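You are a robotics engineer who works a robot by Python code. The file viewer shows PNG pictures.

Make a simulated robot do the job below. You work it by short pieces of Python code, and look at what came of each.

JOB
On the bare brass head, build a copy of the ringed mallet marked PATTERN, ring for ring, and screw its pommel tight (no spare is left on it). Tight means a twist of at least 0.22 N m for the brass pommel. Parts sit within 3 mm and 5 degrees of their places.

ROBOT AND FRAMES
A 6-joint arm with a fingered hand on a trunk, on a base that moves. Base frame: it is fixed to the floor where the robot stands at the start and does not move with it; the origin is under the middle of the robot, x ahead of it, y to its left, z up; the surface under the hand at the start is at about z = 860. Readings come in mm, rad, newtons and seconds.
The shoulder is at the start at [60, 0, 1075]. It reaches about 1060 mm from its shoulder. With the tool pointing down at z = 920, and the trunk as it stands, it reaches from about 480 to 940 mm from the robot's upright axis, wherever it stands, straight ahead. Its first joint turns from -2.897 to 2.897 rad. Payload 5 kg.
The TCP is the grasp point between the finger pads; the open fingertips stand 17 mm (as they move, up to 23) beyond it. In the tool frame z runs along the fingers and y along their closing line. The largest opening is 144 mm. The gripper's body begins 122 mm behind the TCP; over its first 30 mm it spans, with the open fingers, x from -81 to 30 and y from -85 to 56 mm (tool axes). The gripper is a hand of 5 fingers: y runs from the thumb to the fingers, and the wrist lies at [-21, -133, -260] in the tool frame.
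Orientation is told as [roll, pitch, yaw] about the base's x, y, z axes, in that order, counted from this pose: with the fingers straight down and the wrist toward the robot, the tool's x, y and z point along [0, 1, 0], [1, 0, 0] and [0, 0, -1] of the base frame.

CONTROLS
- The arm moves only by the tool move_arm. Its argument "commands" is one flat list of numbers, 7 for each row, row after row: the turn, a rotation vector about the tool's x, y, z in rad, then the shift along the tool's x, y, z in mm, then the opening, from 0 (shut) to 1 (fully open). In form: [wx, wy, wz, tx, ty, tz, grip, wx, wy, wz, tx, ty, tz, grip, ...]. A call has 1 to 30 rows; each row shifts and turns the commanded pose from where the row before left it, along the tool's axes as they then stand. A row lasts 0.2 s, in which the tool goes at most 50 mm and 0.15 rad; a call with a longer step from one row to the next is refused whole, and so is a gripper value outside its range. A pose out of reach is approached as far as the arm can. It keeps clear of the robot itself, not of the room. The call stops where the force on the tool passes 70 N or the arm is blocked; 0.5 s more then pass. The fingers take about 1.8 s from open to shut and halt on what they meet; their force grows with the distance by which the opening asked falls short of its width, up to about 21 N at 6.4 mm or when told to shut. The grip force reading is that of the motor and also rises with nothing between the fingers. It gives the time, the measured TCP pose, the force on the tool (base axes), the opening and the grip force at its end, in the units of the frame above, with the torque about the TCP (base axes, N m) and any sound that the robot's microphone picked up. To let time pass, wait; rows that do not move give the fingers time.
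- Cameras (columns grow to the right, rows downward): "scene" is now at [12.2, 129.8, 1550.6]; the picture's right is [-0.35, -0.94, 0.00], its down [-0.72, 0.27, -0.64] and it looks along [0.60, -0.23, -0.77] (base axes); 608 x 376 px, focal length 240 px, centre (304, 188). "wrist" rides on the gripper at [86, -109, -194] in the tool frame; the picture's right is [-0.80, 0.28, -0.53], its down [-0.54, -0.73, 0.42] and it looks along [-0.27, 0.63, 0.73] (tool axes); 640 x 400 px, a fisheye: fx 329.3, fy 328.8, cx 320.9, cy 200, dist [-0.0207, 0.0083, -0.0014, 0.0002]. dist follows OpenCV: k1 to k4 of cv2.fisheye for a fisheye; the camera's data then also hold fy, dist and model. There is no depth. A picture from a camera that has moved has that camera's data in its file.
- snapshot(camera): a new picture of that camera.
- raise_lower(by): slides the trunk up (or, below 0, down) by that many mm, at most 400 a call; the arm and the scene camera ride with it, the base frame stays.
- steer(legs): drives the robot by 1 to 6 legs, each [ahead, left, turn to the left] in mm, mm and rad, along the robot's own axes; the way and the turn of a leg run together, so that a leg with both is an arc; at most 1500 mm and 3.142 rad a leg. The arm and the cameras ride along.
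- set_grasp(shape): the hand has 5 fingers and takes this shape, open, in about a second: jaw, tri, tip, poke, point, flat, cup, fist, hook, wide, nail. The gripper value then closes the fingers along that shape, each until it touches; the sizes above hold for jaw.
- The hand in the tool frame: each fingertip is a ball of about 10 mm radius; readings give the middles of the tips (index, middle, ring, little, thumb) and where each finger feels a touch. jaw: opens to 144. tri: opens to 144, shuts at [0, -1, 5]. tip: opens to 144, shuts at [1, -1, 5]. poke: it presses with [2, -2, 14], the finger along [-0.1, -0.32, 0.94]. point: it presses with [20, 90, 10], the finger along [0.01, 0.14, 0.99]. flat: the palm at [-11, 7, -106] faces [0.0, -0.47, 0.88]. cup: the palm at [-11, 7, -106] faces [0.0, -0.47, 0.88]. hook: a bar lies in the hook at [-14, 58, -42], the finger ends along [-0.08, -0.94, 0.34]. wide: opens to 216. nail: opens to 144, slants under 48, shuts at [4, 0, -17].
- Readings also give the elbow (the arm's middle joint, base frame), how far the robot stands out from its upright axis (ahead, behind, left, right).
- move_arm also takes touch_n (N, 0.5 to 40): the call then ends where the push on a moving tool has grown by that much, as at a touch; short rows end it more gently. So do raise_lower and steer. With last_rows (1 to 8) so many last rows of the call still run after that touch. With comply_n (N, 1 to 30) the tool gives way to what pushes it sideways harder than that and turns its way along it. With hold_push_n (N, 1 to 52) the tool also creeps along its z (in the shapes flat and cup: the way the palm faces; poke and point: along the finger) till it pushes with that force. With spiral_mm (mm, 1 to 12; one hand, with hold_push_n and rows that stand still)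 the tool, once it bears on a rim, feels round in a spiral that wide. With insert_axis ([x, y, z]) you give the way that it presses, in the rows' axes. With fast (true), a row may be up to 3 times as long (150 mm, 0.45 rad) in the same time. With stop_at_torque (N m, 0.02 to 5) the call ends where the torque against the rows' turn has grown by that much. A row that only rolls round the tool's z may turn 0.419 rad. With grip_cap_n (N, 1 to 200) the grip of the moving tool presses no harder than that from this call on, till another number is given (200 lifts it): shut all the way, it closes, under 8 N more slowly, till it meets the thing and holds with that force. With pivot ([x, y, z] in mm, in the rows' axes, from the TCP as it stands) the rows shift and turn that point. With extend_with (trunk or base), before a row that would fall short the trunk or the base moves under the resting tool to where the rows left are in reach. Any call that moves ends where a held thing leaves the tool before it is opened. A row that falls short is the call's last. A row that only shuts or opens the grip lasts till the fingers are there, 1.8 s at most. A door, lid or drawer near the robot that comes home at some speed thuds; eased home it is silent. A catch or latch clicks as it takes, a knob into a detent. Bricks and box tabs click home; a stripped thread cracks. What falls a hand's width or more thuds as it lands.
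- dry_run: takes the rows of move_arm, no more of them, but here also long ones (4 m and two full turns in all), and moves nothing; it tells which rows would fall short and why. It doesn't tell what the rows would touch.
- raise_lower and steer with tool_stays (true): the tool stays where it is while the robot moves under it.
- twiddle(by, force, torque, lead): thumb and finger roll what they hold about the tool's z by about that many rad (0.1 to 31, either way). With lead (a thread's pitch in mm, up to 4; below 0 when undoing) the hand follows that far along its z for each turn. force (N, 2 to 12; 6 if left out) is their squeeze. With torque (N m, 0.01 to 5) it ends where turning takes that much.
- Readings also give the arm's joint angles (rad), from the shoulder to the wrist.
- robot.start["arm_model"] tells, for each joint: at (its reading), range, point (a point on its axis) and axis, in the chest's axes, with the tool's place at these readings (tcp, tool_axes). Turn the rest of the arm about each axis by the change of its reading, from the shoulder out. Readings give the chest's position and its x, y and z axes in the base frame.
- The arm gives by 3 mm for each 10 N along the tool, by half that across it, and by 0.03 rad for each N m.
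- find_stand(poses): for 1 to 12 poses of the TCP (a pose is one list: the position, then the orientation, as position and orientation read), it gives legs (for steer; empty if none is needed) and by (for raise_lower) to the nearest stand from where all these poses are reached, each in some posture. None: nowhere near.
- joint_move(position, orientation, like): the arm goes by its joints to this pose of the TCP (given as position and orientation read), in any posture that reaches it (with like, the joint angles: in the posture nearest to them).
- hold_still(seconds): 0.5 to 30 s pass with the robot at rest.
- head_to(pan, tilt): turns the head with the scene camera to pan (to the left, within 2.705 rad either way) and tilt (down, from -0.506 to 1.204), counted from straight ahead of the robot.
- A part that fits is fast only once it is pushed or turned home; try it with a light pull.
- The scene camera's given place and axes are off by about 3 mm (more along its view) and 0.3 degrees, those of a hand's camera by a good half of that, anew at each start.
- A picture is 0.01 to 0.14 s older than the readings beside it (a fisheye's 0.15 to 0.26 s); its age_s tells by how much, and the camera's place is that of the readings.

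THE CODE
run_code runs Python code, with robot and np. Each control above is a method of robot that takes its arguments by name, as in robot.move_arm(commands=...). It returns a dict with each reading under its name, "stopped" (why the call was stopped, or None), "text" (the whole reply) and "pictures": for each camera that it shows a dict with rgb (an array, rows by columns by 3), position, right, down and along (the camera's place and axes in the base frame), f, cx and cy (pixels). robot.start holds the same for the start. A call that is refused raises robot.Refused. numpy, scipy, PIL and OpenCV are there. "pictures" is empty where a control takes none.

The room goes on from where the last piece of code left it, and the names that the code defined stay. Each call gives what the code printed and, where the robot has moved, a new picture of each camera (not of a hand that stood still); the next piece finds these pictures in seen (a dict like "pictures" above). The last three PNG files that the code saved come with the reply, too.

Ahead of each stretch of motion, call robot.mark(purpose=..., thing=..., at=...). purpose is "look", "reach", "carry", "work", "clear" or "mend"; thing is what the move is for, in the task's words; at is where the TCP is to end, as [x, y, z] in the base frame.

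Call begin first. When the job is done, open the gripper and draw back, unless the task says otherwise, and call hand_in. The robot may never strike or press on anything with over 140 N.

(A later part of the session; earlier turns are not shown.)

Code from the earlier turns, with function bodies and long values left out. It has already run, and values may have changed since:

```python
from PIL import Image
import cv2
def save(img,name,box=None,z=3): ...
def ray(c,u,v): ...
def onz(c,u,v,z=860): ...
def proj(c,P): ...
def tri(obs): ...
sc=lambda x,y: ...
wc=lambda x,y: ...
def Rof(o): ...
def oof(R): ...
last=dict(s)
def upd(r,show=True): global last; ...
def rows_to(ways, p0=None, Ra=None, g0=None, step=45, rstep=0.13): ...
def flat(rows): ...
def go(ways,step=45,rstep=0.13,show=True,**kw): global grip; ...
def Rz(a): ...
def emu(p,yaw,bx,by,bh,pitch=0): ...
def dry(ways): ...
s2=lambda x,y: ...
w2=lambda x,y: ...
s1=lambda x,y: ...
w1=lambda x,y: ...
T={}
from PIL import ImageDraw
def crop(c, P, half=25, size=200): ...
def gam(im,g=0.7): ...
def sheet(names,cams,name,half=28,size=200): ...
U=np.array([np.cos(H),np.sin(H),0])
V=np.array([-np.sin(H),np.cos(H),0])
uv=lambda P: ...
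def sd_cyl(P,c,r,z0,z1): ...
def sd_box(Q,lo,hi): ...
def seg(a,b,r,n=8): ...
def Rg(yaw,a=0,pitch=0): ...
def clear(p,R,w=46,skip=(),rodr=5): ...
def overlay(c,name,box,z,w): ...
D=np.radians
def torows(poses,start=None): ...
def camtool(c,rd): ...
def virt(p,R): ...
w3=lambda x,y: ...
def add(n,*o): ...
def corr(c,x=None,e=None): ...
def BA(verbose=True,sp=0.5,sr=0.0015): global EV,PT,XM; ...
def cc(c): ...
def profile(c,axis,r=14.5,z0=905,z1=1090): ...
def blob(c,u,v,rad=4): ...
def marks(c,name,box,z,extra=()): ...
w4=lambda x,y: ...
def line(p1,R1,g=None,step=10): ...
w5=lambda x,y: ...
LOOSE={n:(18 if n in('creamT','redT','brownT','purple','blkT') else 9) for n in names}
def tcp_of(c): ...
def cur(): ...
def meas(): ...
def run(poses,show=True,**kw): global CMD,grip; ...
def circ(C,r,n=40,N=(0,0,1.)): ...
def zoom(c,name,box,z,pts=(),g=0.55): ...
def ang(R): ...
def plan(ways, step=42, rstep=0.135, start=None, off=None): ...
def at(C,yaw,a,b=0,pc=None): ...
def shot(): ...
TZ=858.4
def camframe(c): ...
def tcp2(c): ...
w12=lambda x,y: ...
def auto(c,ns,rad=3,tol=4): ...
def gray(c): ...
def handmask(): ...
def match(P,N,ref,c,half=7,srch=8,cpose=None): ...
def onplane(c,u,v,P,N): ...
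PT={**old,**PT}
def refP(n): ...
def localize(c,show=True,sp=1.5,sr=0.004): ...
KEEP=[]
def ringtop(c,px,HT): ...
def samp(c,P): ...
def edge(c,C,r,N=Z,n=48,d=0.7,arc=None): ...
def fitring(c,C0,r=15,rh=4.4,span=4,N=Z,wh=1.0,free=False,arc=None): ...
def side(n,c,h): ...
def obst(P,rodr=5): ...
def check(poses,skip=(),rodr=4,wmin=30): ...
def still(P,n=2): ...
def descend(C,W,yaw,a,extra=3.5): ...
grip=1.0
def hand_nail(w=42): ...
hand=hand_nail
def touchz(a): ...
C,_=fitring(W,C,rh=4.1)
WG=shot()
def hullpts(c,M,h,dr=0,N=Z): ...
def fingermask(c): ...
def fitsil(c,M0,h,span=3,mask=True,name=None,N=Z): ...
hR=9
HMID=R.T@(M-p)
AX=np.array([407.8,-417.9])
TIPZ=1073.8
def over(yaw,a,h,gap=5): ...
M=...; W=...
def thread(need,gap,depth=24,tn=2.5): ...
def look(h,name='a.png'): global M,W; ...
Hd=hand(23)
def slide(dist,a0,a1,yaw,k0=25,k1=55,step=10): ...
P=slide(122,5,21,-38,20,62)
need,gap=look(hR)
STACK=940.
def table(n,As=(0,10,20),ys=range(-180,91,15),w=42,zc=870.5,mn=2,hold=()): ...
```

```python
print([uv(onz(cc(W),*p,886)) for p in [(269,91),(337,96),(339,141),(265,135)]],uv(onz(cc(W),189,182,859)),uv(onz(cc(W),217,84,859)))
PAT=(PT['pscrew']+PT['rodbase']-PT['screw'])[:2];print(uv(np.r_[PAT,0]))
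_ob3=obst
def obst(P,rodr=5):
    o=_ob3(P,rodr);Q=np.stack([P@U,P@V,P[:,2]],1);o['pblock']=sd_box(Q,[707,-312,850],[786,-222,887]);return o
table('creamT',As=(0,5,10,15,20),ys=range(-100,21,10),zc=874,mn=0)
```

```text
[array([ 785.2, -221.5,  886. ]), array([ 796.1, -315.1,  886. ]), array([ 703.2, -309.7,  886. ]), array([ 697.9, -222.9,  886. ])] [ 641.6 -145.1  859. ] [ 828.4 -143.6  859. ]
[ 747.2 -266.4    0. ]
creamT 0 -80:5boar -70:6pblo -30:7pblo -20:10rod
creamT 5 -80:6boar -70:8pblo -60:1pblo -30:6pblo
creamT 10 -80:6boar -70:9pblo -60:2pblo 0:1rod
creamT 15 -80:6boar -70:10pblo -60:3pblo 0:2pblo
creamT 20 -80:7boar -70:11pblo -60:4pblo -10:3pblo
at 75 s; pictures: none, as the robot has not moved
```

```python
def touchz(a): return TZ+11.6*np.cos(D(a))+(7*abs(np.sin(D(a))))-(16.5*np.cos(D(a))+2.3*np.sin(D(a)))
GO=0.29
def approach(prev,n,label,ways,yaw,a,h,hover=26,release=True,skip=()):
    global grip,W,C,GYAW,GA
    GYAW,GA=yaw,a
    p,R=cur();g=at([*T[n][:2],870],yaw,a);g[2]=touchz(a)+hover
    g0=grip;grip=GO;P=plan([(*w,0,GO) for w in ways]+[(g[0],g[1],g[2],yaw,a,0,GO)],step=42);grip=g0
    rel=[(p,R,GO)]
    if not check(rel+P,skip=('stack',)+skip,wmin=42): return False
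    if release:
        robot.mark(purpose='clear',thing=prev,at=[float(x) for x in ways[0][:3]]);run(rel,show=False)
    robot.mark(purpose='reach',thing=label,at=[g[0],g[1],touchz(a)]);run(still(P,2))
    seeing(n,h);return True
def seeing(n,h):
    global W,C
    W=shot();EV[id(W)]=np.zeros(6);KEEP.append(W);C,q_=fitring(W,[*T[n][:2],TZ+h],rh=4.1,span=5)
    print('ring',C,round(q_,2),'map',T[n],'off',cur()[0]-tcp2(W)[0])
    q=proj(cc(W),C)[0].astype(int);zoom(W,'a.png',(q[0]-65,q[1]-70,q[0]+65,q[1]+60),7,np.vstack([circ(C,15),circ(C,4.2,16)]))
p=cur()[0]
approach('thin black ring','creamT','thick cream ring',[(p[0]-6,p[1]-8,990,-40,21),(p[0]+4,p[1]-4,1082,-48,20),(490,-398,1100,-66,20),(548,-390,1000,-74,20)],-74,20,18,hover=30)
```

```text
14 rows 13rod 16rod 19rod 17rod 15rod 23rod 40rod 46rod 39rod 35rod 20rod 18rod 23rod 20_cre | every row is in reach
t 81.8 stop: None | pos [560.2, -390.7, 882.5] aim [ 559.9 -389.1  885.4] ang [-73.9  19.5  -0.1] F [-0.8, -0.8, 0.1] M [-0.01, 0.01, 0.01] w 40.5 gf 0.0
  tips [2.7, 31.4, -16.3] [1.1, -32.1, -17.7] ['mean force: [0.02, -0.18, -0.41]']
ring [ 557.3 -391.2  876.4] 2.69 map [ 556.6 -390.1  875.9] off [-1.6  2.1  3.6]
at 82 s; pictures: scene, wrist, a.png
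```

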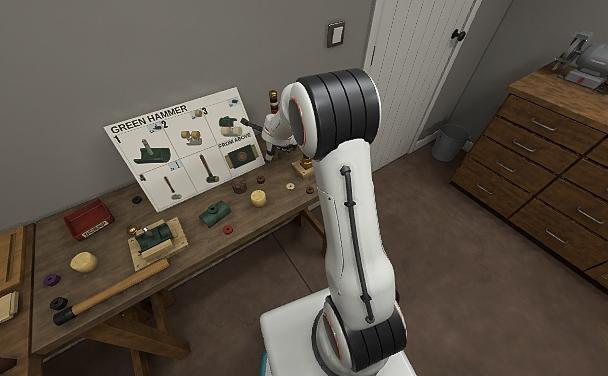

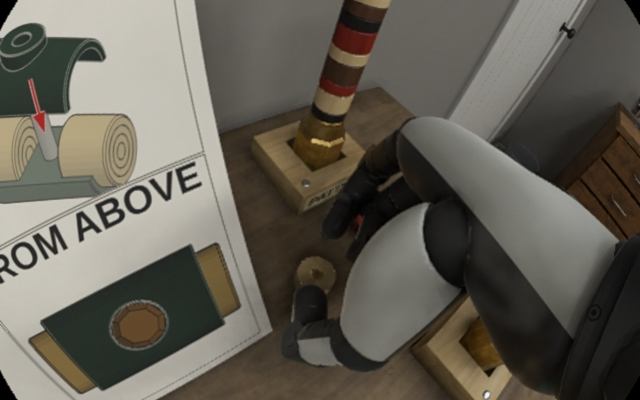

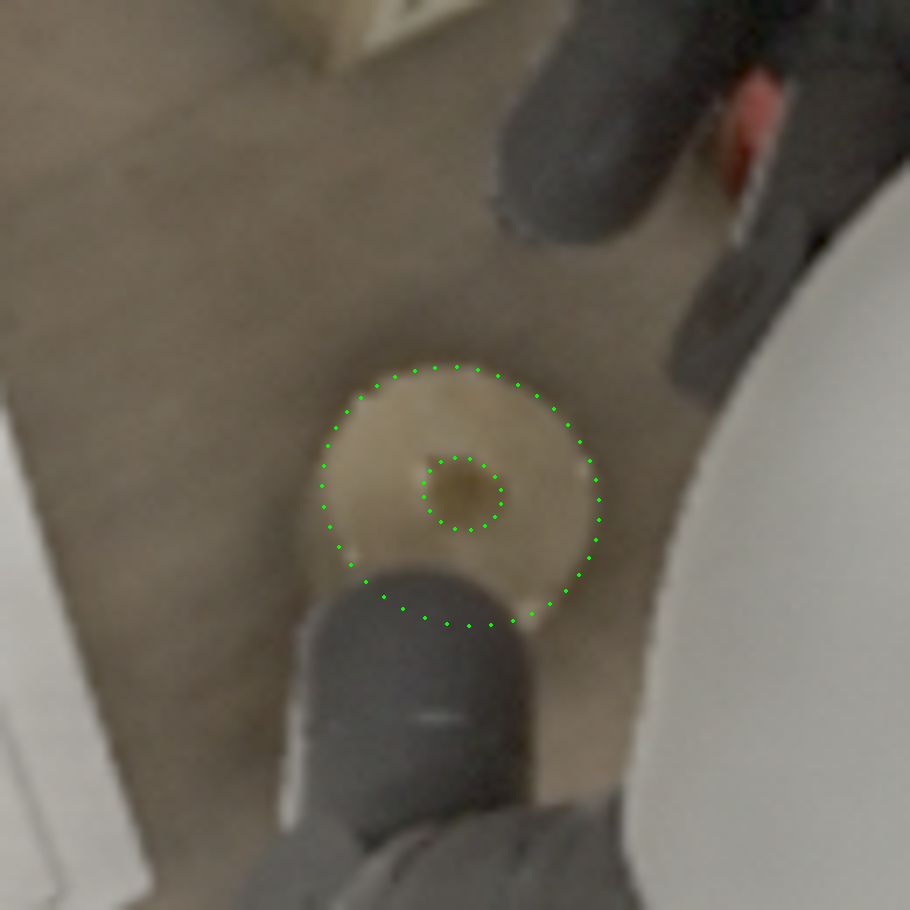

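```python
PC=np.array([1.5,-0.8,-16.5])
def grab(n,h,cap=5,push=3):
    global WG,HMID,hR
    hR=h;P=descend(C,W,GYAW,GA,extra=4)
    r=run(P,touch_n=3)
    if not r['stopped']: print('no touch');return
    p,R=cur()
    if push: r=run([(p,R,0.0)],grip_cap_n=cap,hold_push_n=push)
    else: r=run([(p,R,0.0)],grip_cap_n=cap)
    WG=shot();EV[id(WG)]=np.zeros(6);KEEP.append(WG)
    p,R=tcp2(WG);p=np.r_[p[:2],p[2]];M,dr,q_=fitsil(WG,np.r_[C[:2],TZ+h/2],h,name='a.png',span=4);HMID=R.T@(M-p);print('tcp',p,'mid',M,dr,q_,'HMID',HMID)
grab('creamT',18,cap=8,push=0)
```

```text
t 83.8 stop: stopped in row 6: the force on the tool changed by as much as was asked; the commanded pose now lies on the row's line, as far along as the tool got | pos [562.0, -388.9, 854.9] aim [ 560.  -388.7  855. ] ang [-73.9  19.7  -0.2] F [0.1, 0.1, 1.1] M [0.04, -0.01, 0.02] w 41.4 gf 0.1
  tips [2.4, 30.9, -15.8] [1.1, -32.1, -17.7] ['touch: [-, -, -, -, [-2.9, -22.1, -5.8]]', "stopped in row 6: the force on the tool changed by as much as was asked; the commanded pose now lies on the row's line, as far along as the tool got"]
t 84.7 stop: None | pos [562.0, -388.9, 854.6] aim [ 560.  -388.7  855. ] ang [-73.9  19.7  -0.2] F [0.8, 0.6, 1.0] M [0.0, 0.0, 0.02] w 28.7 gf 1.0
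  tips [2.6, 23.1, -16.4] [3.2, -25.9, -17.9] ['mean force: [-0.1, 0.22, 1.02]', 'touch: [[0.2, 15.6, -12.9], -, -, -, [-1.1, -15.9, -13.8]]']
tcp [ 562.6 -390.7  854.4] mid [ 557.3 -391.7  867.4] 0.43 1.58 HMID [ -0.6  -0.4 -14.1]
at 85 s; pictures: scene, wrist, a.png
```

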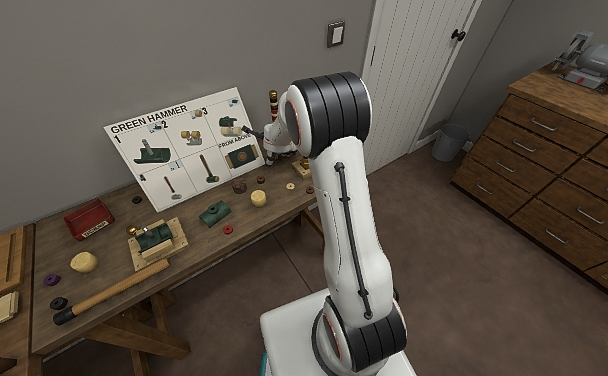

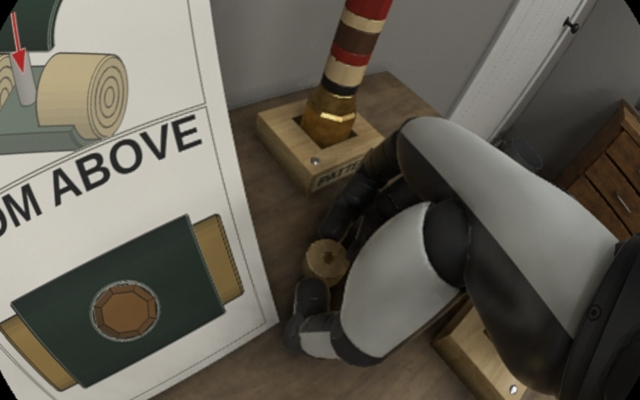

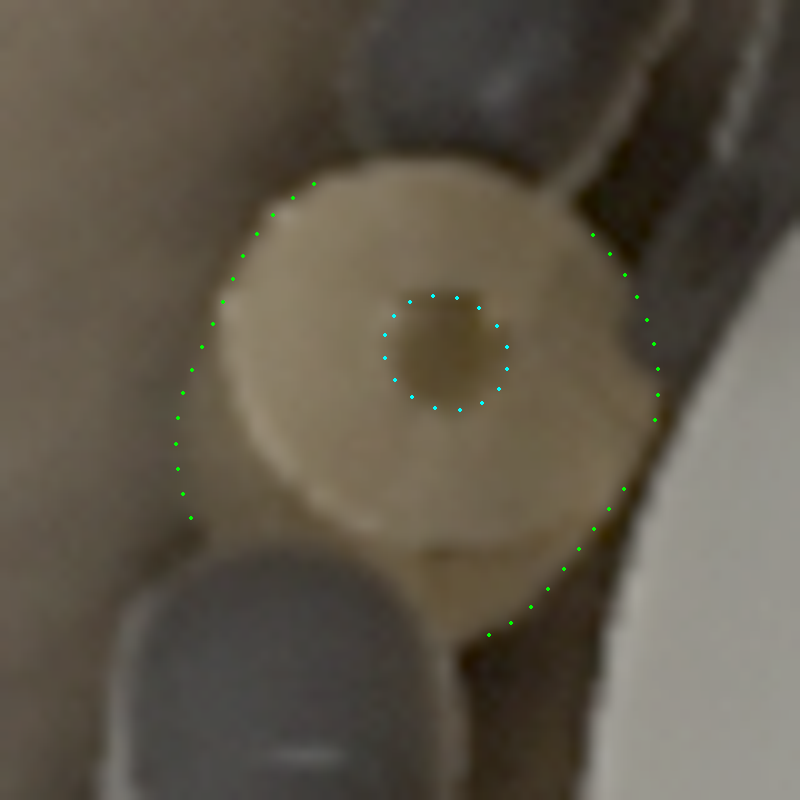

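```python
def lift(label,yaw,a,wait=0,dz=32):
    global W,HMID
    robot.mark(purpose='carry',thing=label,at=[408,-418,STACK])
    p,R=cur();Q=Rg(D(yaw),D(a))
    r=run([(p,R,0.0)]*wait+line(p+[0,0,dz],Q,0.0,step=8))
    W=shot();EV[id(W)]=np.zeros(6);KEEP.append(W);p,R=tcp2(W);M,dr,q_=fitsil(W,p+R@HMID,hR,name='a.png');HMID=R.T@(M-p);print('HMID',HMID,dr,q_)
lift('thick cream ring',-74,20,wait=1)
```

```text
t 86.2 stop: None | pos [563.0, -387.6, 886.3] aim [ 560.  -388.7  887. ] ang [-73.8  19.5  -0. ] F [-0.1, 0.5, 0.3] M [0.02, 0.02, 0.04] w 23.3 gf 7.9
  tips [3.9, 20.5, -15.7] [2.8, -24.2, -18.0] ['touch: [[1.0, 14.1, -16.0], -, -, -, [-0.4, -16.1, -19.4]]']
HMID [ -0.9  -1.4 -14.2] 0.36 1.48
at 86 s; pictures: scene, wrist, a.png
```

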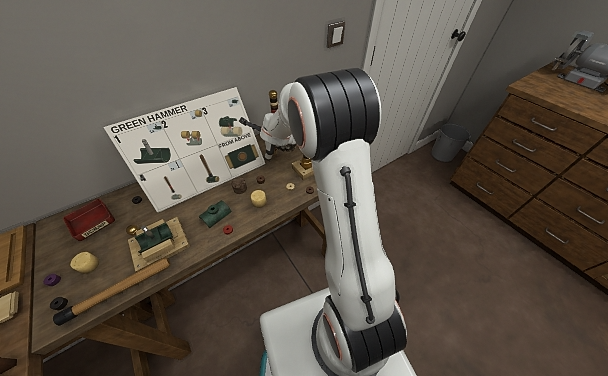

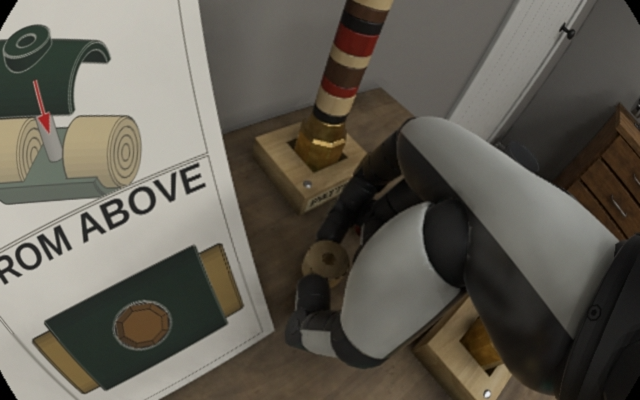

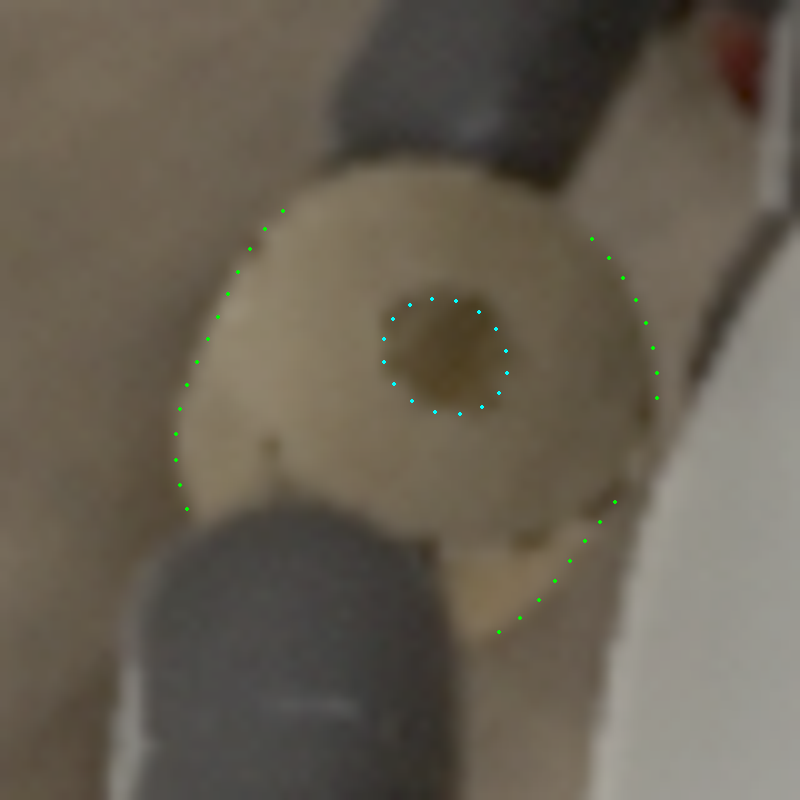

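```python
def carry(n,ways,yaw,a,gap=6):
    global need,gapv,TY,TA
    TY,TA=yaw,a;LOOSE.pop(n,None);e=over(yaw,a,hR,gap)
    d=np.array(ways[-1][:2])-e[:2];d=d/np.linalg.norm(d)*7
    P=plan([(*w,0,0) for w in ways]+[(e[0]+d[0],e[1]+d[1],e[2]+9,yaw,a,0,0),(*e,yaw,a,0,0)],step=40,off=np.array([-1.2,-0.5,1.5]))
    if check(P,wmin=23):
        run(still(P,2));need,gapv=look(hR)
carry('creamT',[(545,-392,1000,-70,20),(465,-408,1100,-54,20)],-48,20)
print(fitring(W,M+[0,0,9],rh=4.2,span=2))
```

```text
9 rows 23rod 17rod 15rod 25rod 32rod 33rod 46rod 25rod 16rod | every row is in reach
t 89.1 stop: None | pos [414.3, -417.6, 1076.2] aim [ 411.8 -415.7 1077.3] ang [-47.8  19.7  -0.2] F [-0.5, -0.3, 0.3] M [-0.02, 0.01, 0.04] w 23.3 gf 8.2
  tips [3.9, 20.5, -15.7] [2.8, -24.2, -18.0] ['mean force: [-0.25, -0.18, -0.22]', 'touch: [[1.3, 13.2, -16.9], -, -, -, [-0.1, -15.8, -19.3]]']
loc n 40 e [ 1.4 -0.2  0.6] [-0.02, 0.23, 0.21] med px 0.04882688176119032 sd [0.4 0.2 0.3] tcp [ 415.4 -417.1 1076.2] [-47.78, 19.65, 0.12]
[ 409.9 -419.5 1089.2] 0.06 1.27 need [-2.1  1.6] gap 6.4 in hand [ -0.9  -1.9 -14.2]
(array([ 410.3, -420.1, 1098.2]), np.float64(3.3506784745011013))
at 89 s; pictures: scene, wrist, a.png
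```

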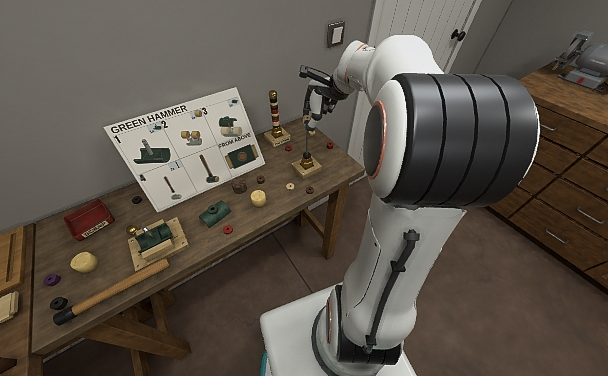

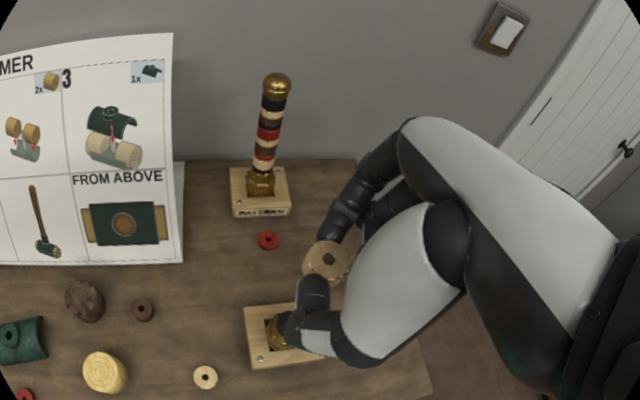

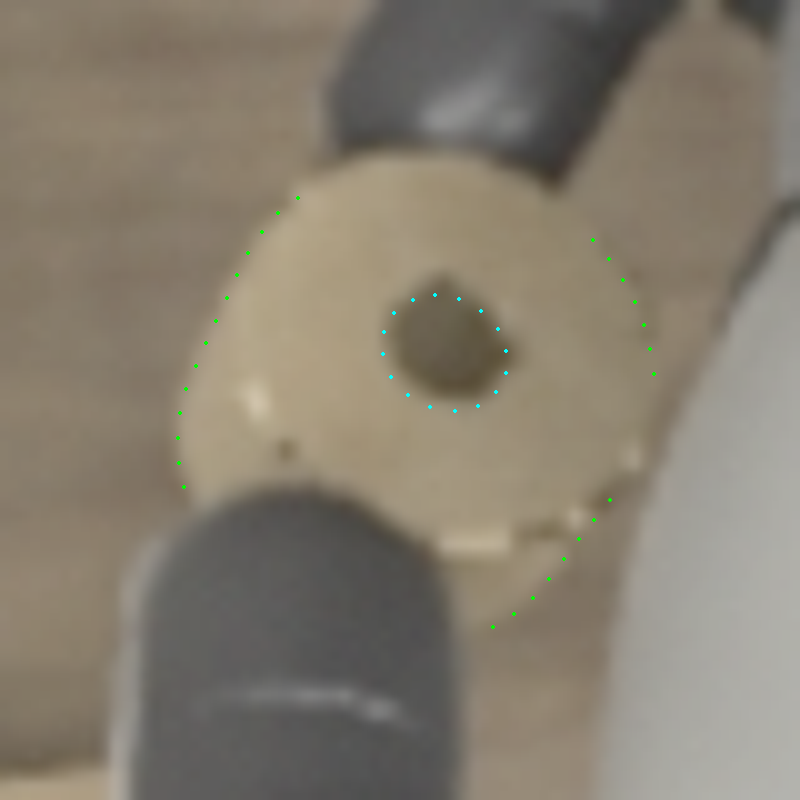

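```python
r=thread([-2.3,1.9],gapv,depth=25,tn=3)
need,gapv=look(hR);print(fitring(W,M+[0,0,9],rh=4.2,span=2))
```

```text
t 90.8 stop: stopped in row 6: the force on the tool changed by as much as was asked; the commanded pose now lies on the row's line, as far along as the tool got | pos [410.6, -412.8, 1069.7] aim [ 409.5 -413.8 1045.9] ang [-47.8  19.7  -0.1] F [0.0, 0.2, 1.1] M [-0.02, -0.02, 0.01] w 13.0 gf 8.1
  tips [4.5, 13.4, -17.8] [4.5, -16.0, -19.7] ['heard: thud', "stopped in row 6: the force on the tool changed by as much as was asked; the commanded pose now lies on the row's line, as far along as the tool got"]
loc n 40 e [ 0.9 -0.8 -0.4] [0.01, 0.23, 0.13] med px 0.057568970929310126 sd [0.4 0.2 0.3] tcp [ 412.  -413.4 1069.3] [-47.8, 19.65, 0.11]
[ 403.7 -417.2 1082.4] 0.8 0.89 need [ 4.1 -0.7] gap -0.4 in hand [ -3.9  -2.8 -15.2]
(array([ 403.7, -418.1, 1091.4]), np.float64(1.871679222489628))
at 92 s; pictures: scene, wrist, a.png
```

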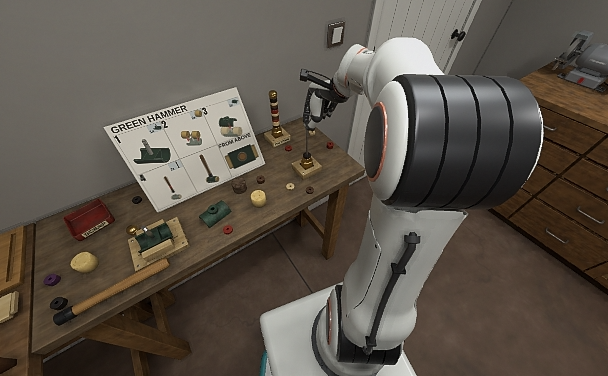

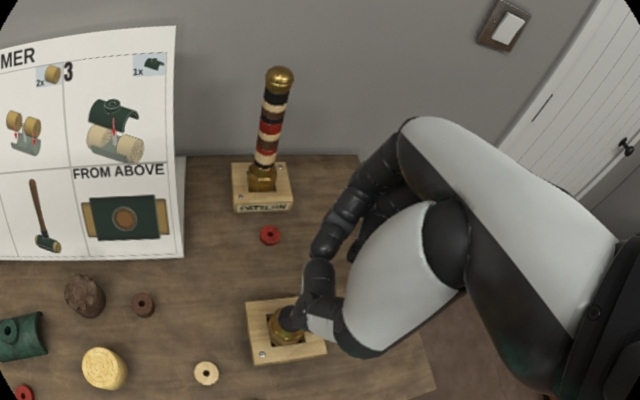

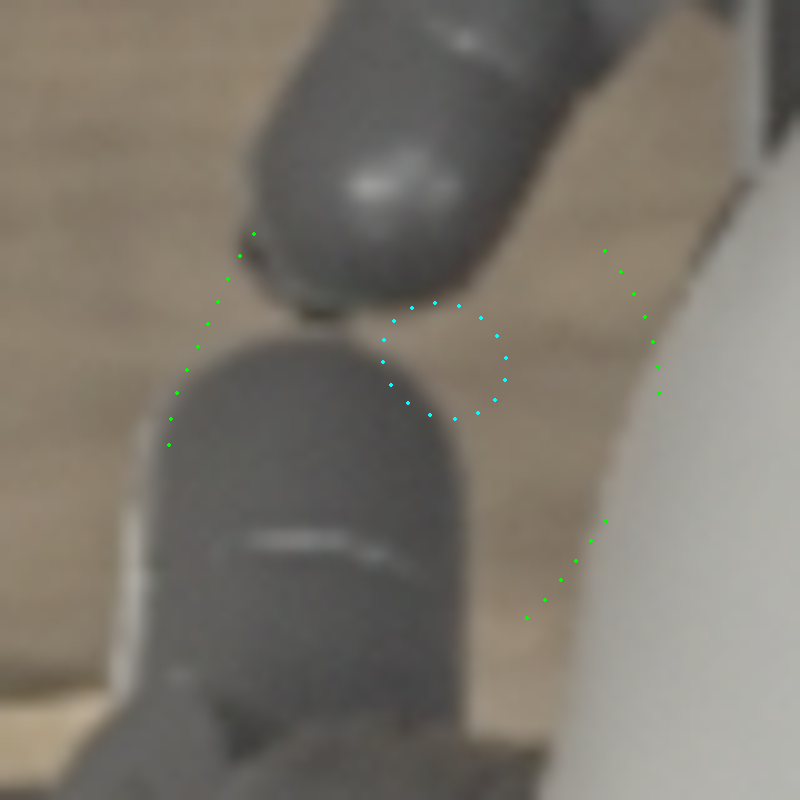

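```python
S=robot.snapshot(camera='scene')['pictures']['scene'];save(gam(S['rgb']),'a.png',(200,80,460,330),5.5)
save(gam(W['rgb'],0.6),'b.png',(150,150,640,400),3)
save(gam(S['rgb'],0.55),'c.png',None,2.5)
```

```text
at 92 s; pictures: a.png, b.png, c.png
```

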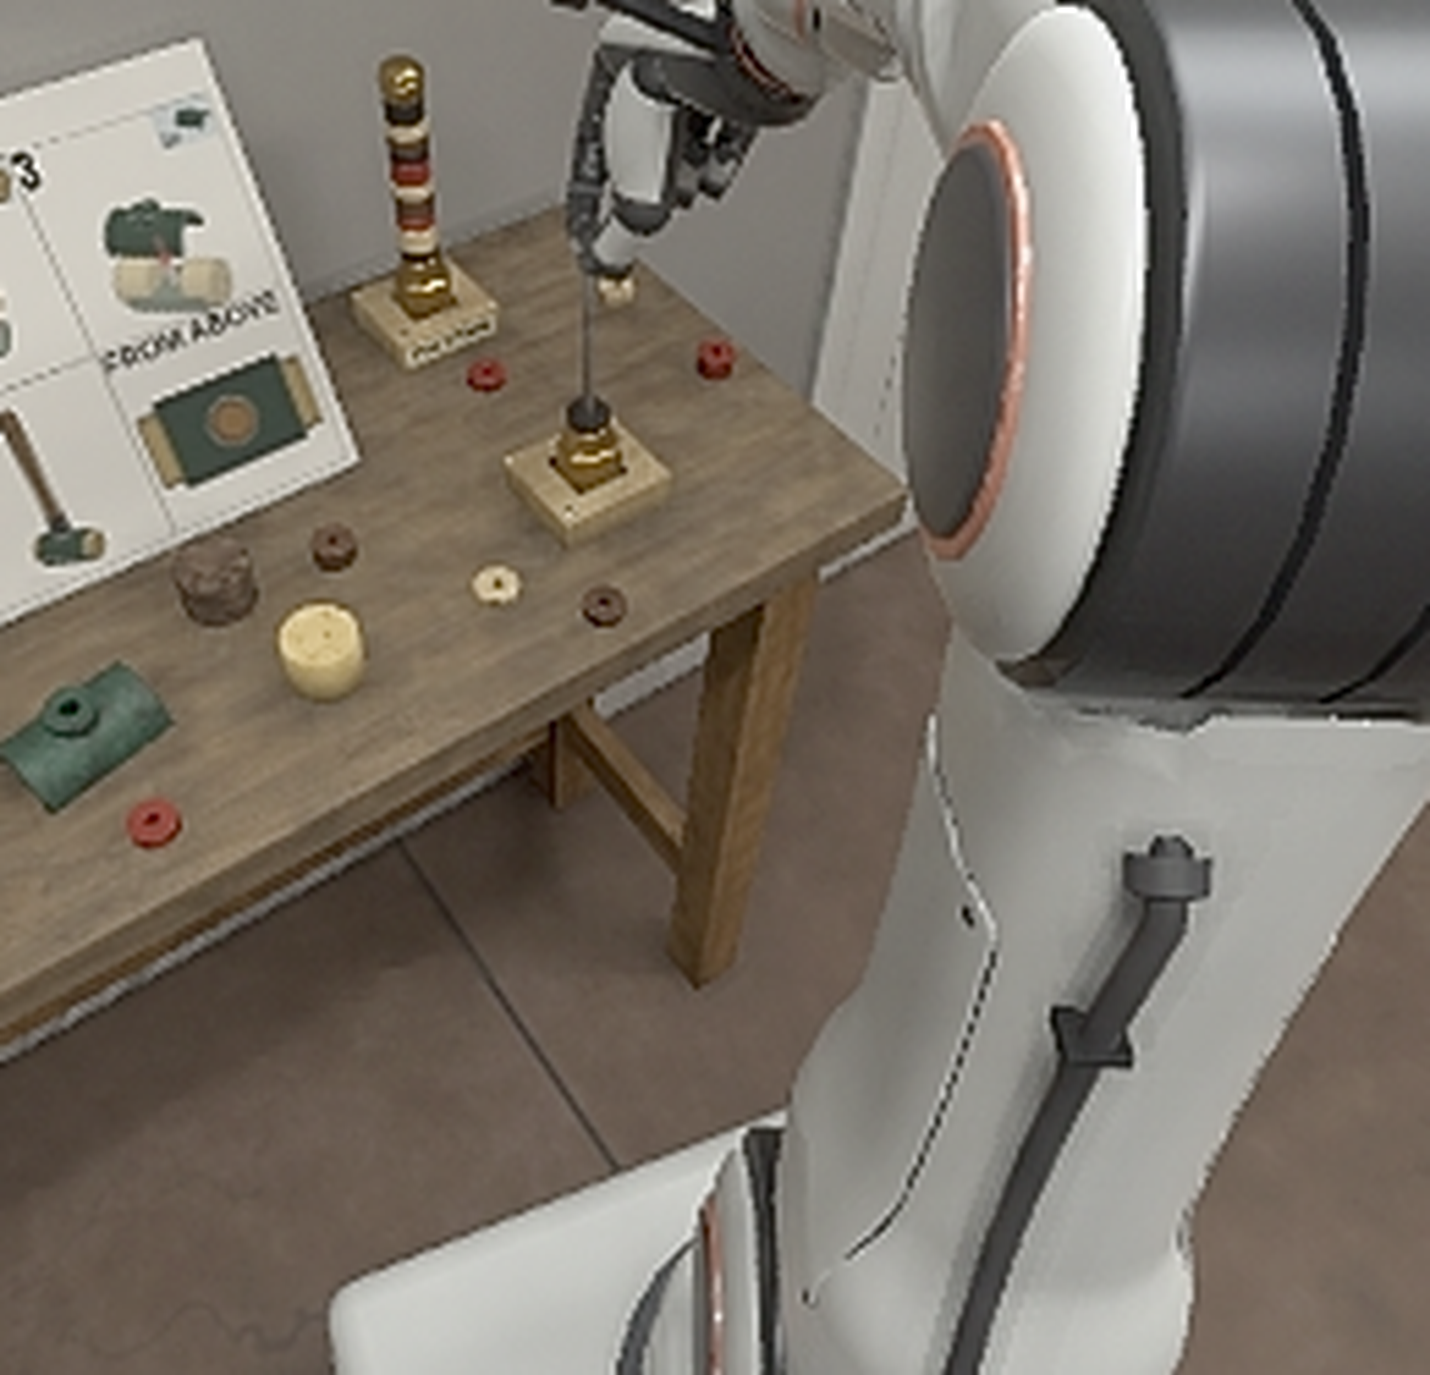

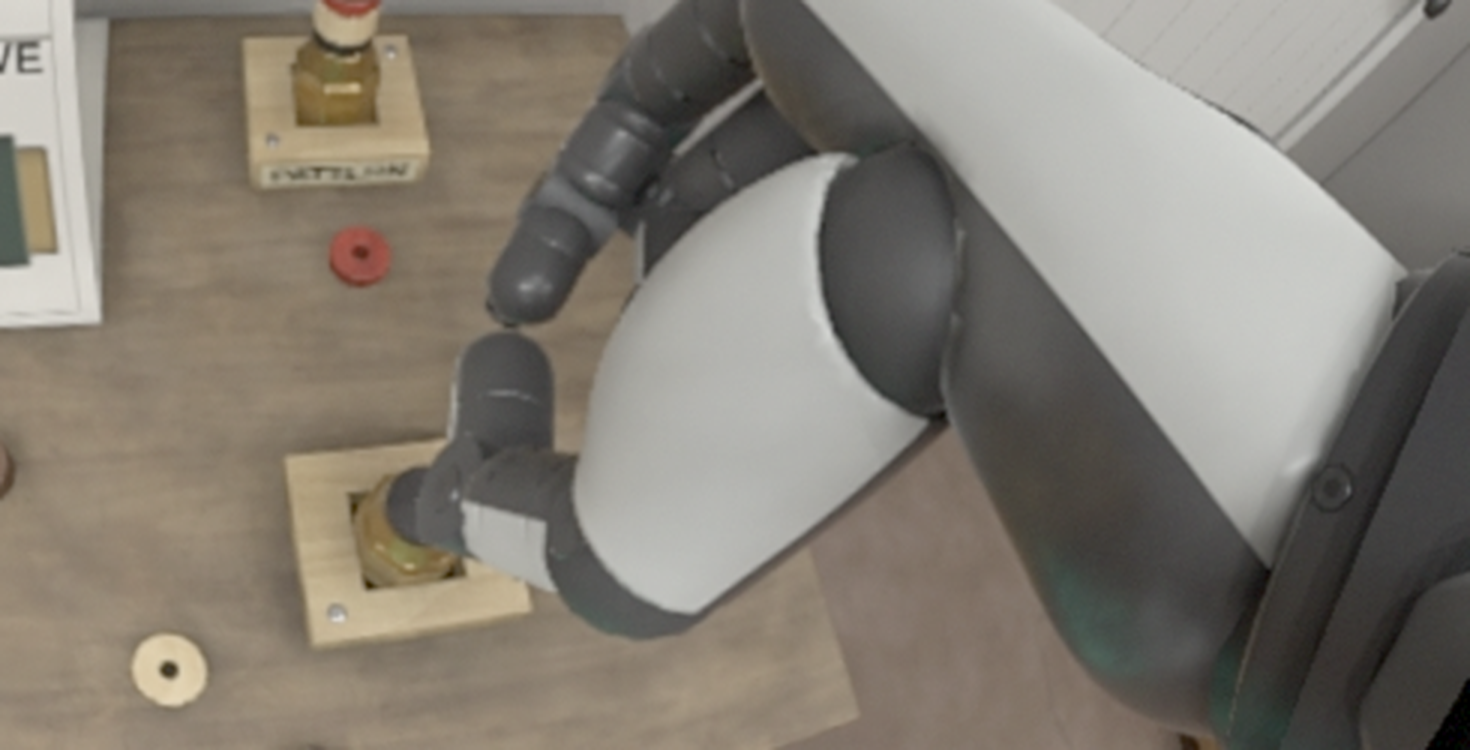

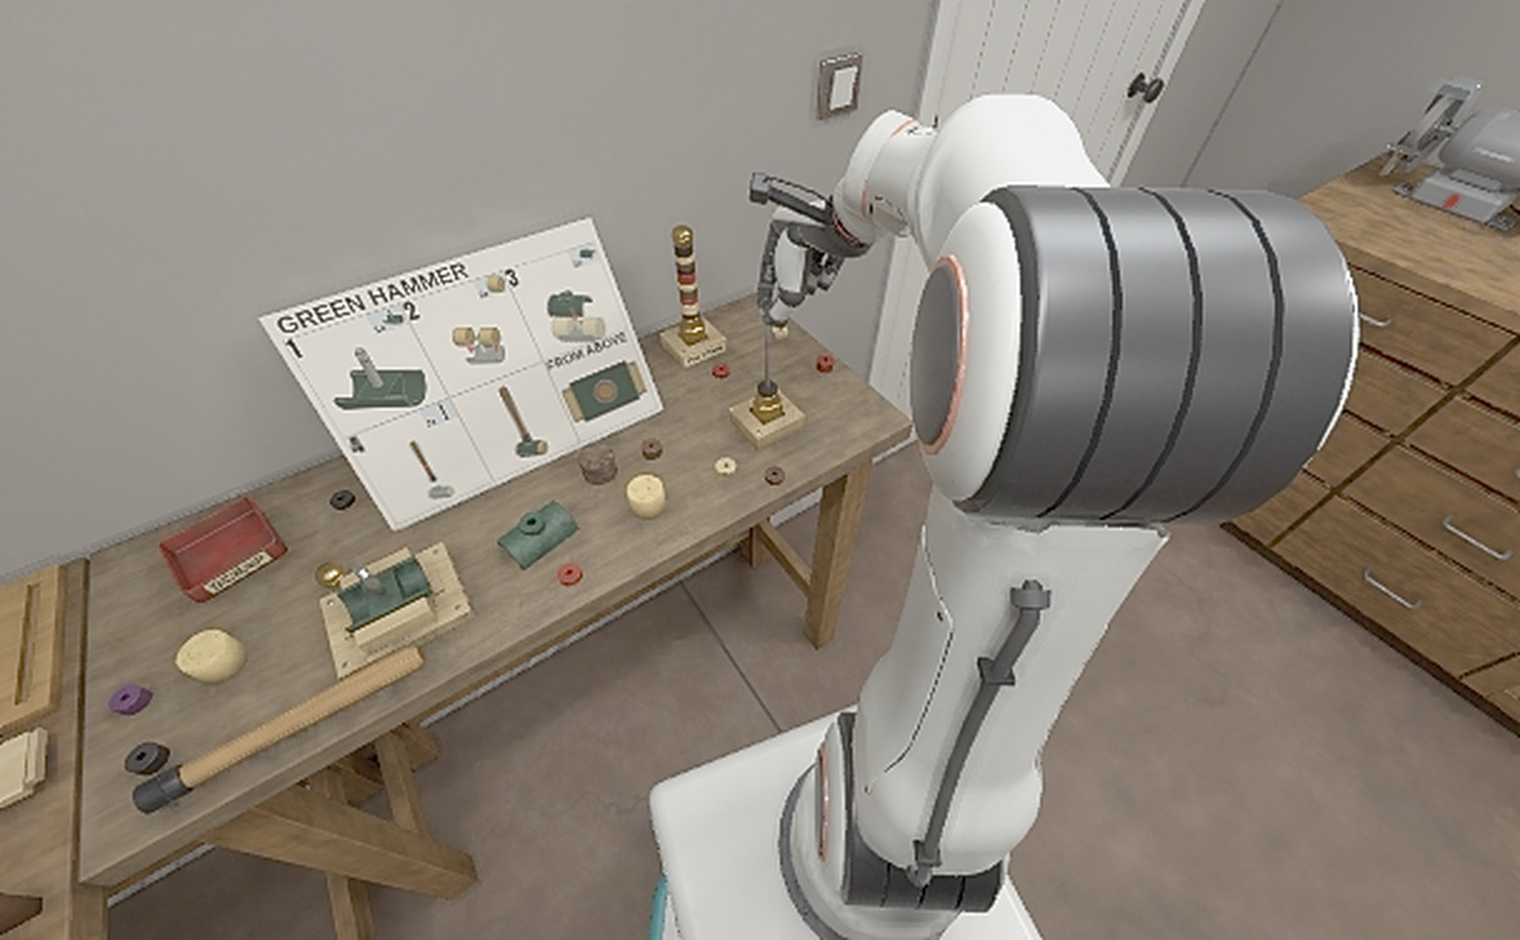

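```python
p=cur()[0]
P=plan([(p[0]-10,p[1]-8,1095,-52,18,0,0.1),(290,-500,1110,-80,8,0,0.29),(170,-560,1080,-100,0,0,0.29)])
if check(P,wmin=13):
    robot.mark(purpose='mend',thing='thick cream ring',at=[170,-560,1080]);run(still(P,1))
W=shot();save(gam(W['rgb'],0.6),'a.png',None,2.3)
S=robot.snapshot(camera='scene')['pictures']['scene'];save(gam(S['rgb'],0.6),'b.png',None,2.3)
```

```text
9 rows 14rod 41rod 62rod 85rod 112rod 139rod 165rod 192rod 213rod | every row is in reach
t 94.8 stop: None | pos [170.5, -559.6, 1081.6] aim [ 170. -560. 1080.] ang [-100.1    0.1   -0.3] F [-0.5, 0.7, -0.1] M [-0.03, 0.0, 0.0] w 41.2 gf 0.1
  tips [2.0, 30.8, -15.9] [2.0, -32.0, -17.5] []
at 95 s; pictures: scene, wrist, a.png, b.png
```

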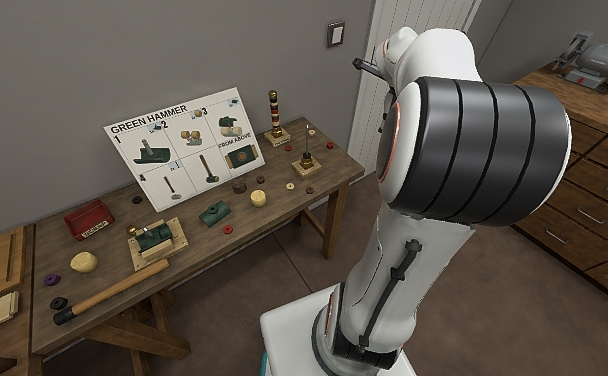

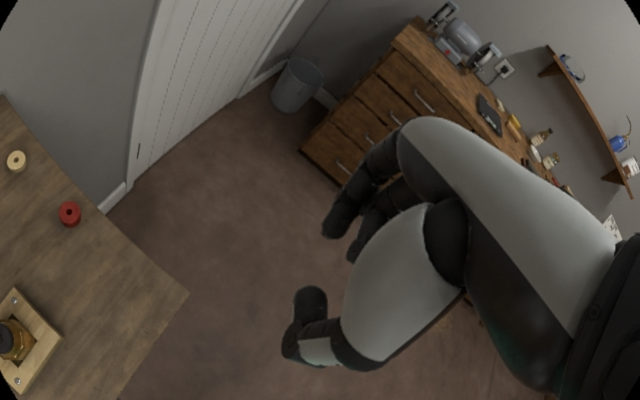

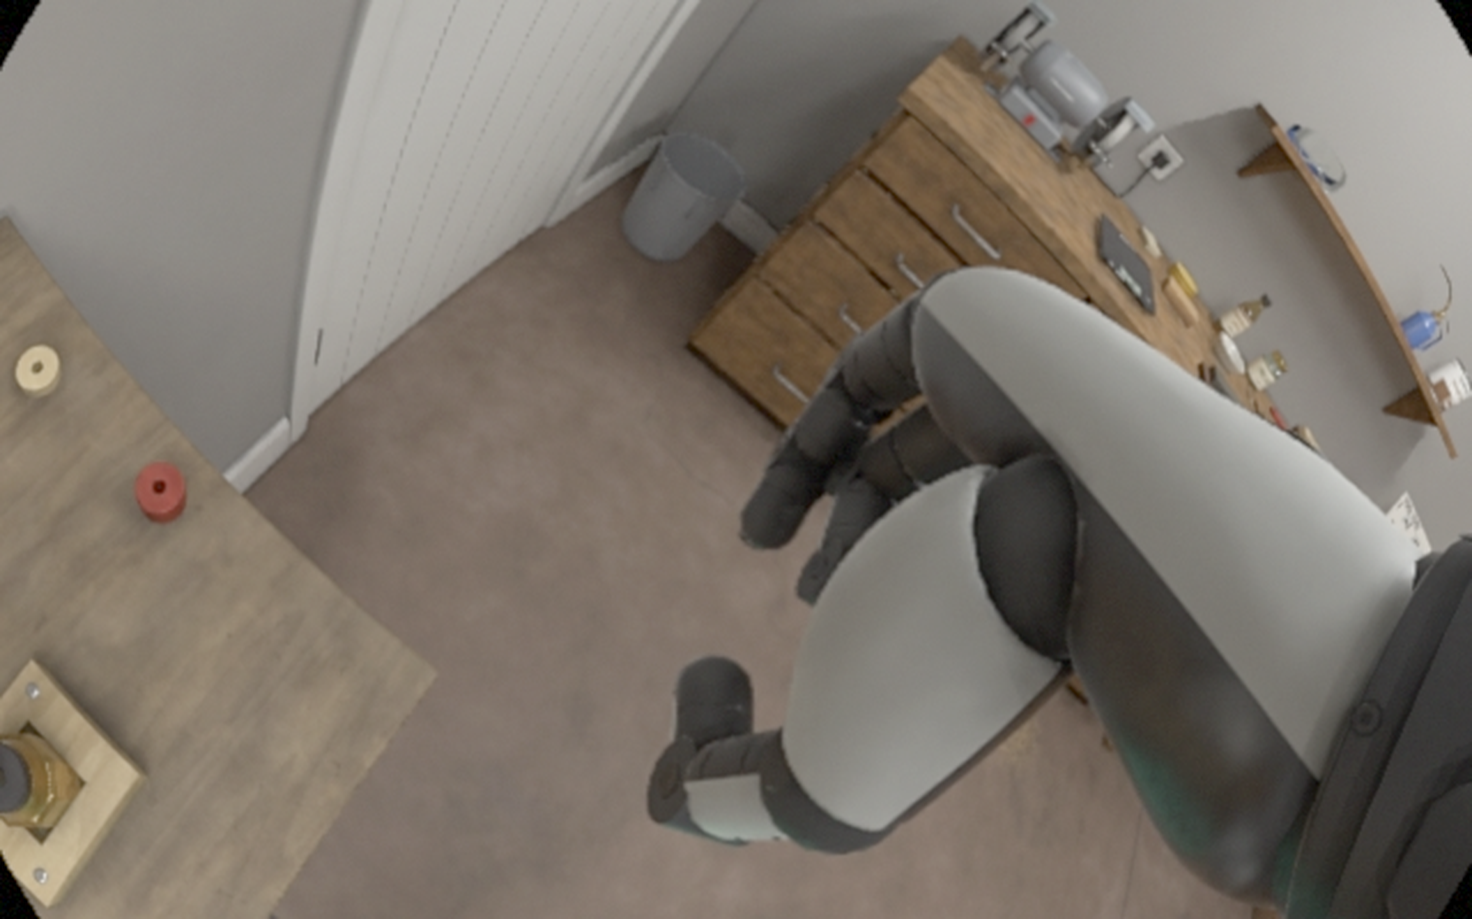

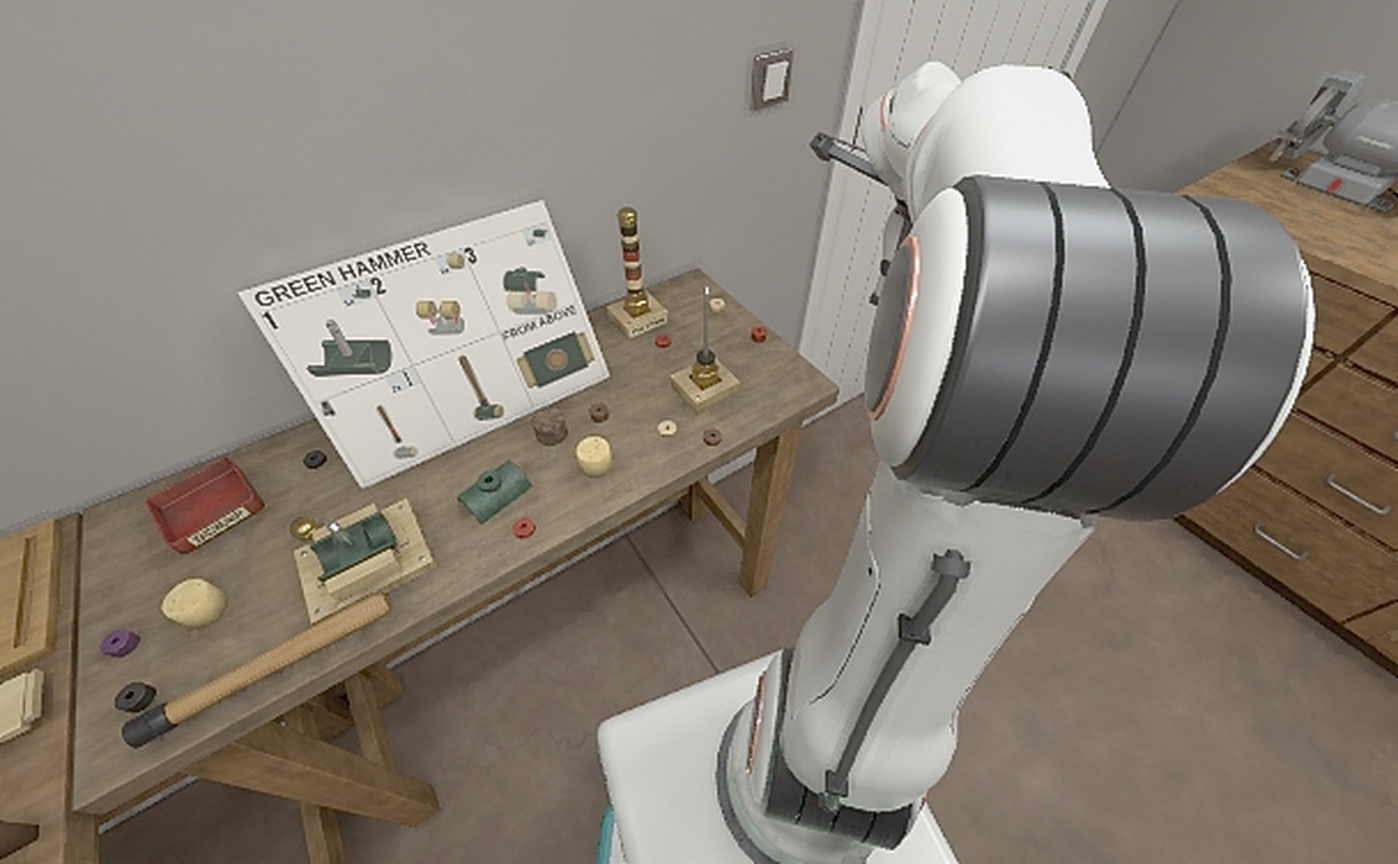

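```python
def floormap(c,size=700,half=1900,ctr=(-200,-700),z=10):
    g=(np.arange(size)+.5)/size*2*half-half;A,B=np.meshgrid(g,g)
    P=np.stack([ctr[0]-B,ctr[1]-A,np.full_like(A,z)],-1).reshape(-1,3);q=proj(c,P);fr=(P-c['position'])@c['along']>0
    q[~fr]=-10;q=q.reshape(size,size,2).astype(np.float32)
    im=Image.fromarray(gam(cv2.remap(c['rgb'],q[...,0],q[...,1],cv2.INTER_LINEAR),0.6));d=ImageDraw.Draw(im)
    f=lambda x,y:((ctr[1]-y+half)/2/half*size,(ctr[0]-x+half)/2/half*size)
    x,y,_=last['robot x, y, heading'];a=f(x+319,y+319);b=f(x-319,y-319);d.ellipse([*a,*b],outline=(0,255,0))
    d.polygon([f(*(u*U+v*V)[:2]) for u,v in[(386,-468),(830,-468),(830,650),(386,650)]],outline=(255,0,0))
    return np.array(im)
SF=S;WF=W
Image.fromarray(np.hstack([floormap(S),floormap(W)])).save('a.png')
```

```text
at 95 s; pictures: a.png
```

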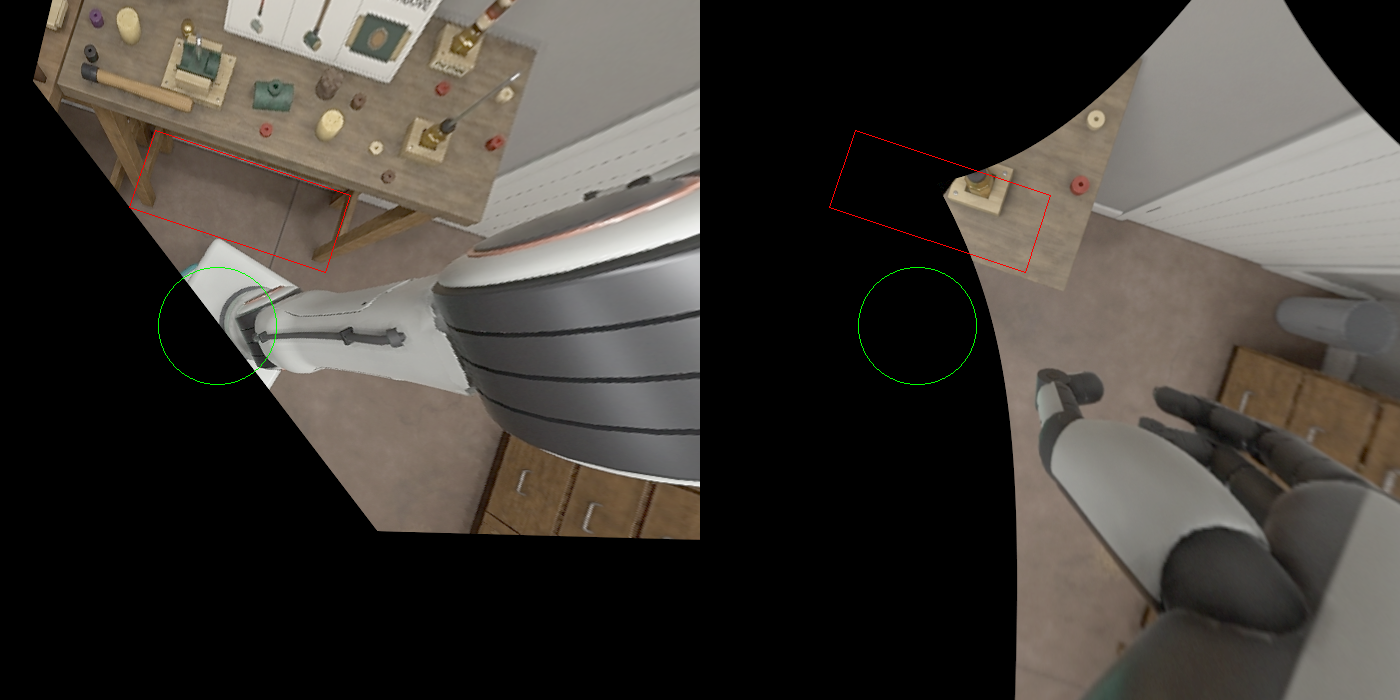

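```python
robot.mark(purpose='look',thing='thick cream ring',at=[170,-560,1080])
r=robot.head_to(pan=-1.75,tilt=1.05);upd(r,False);print(r['head pan, tilt'],r['stopped'])
S=robot.snapshot(camera='scene')['pictures']['scene'];save(gam(S['rgb'],0.6),'b.png',None,2.3)
Image.fromarray(floormap(S)).save('a.png')
```

```text
[-1.749, 1.049] None
at 97 s; pictures: scene, wrist, b.png, a.png
```

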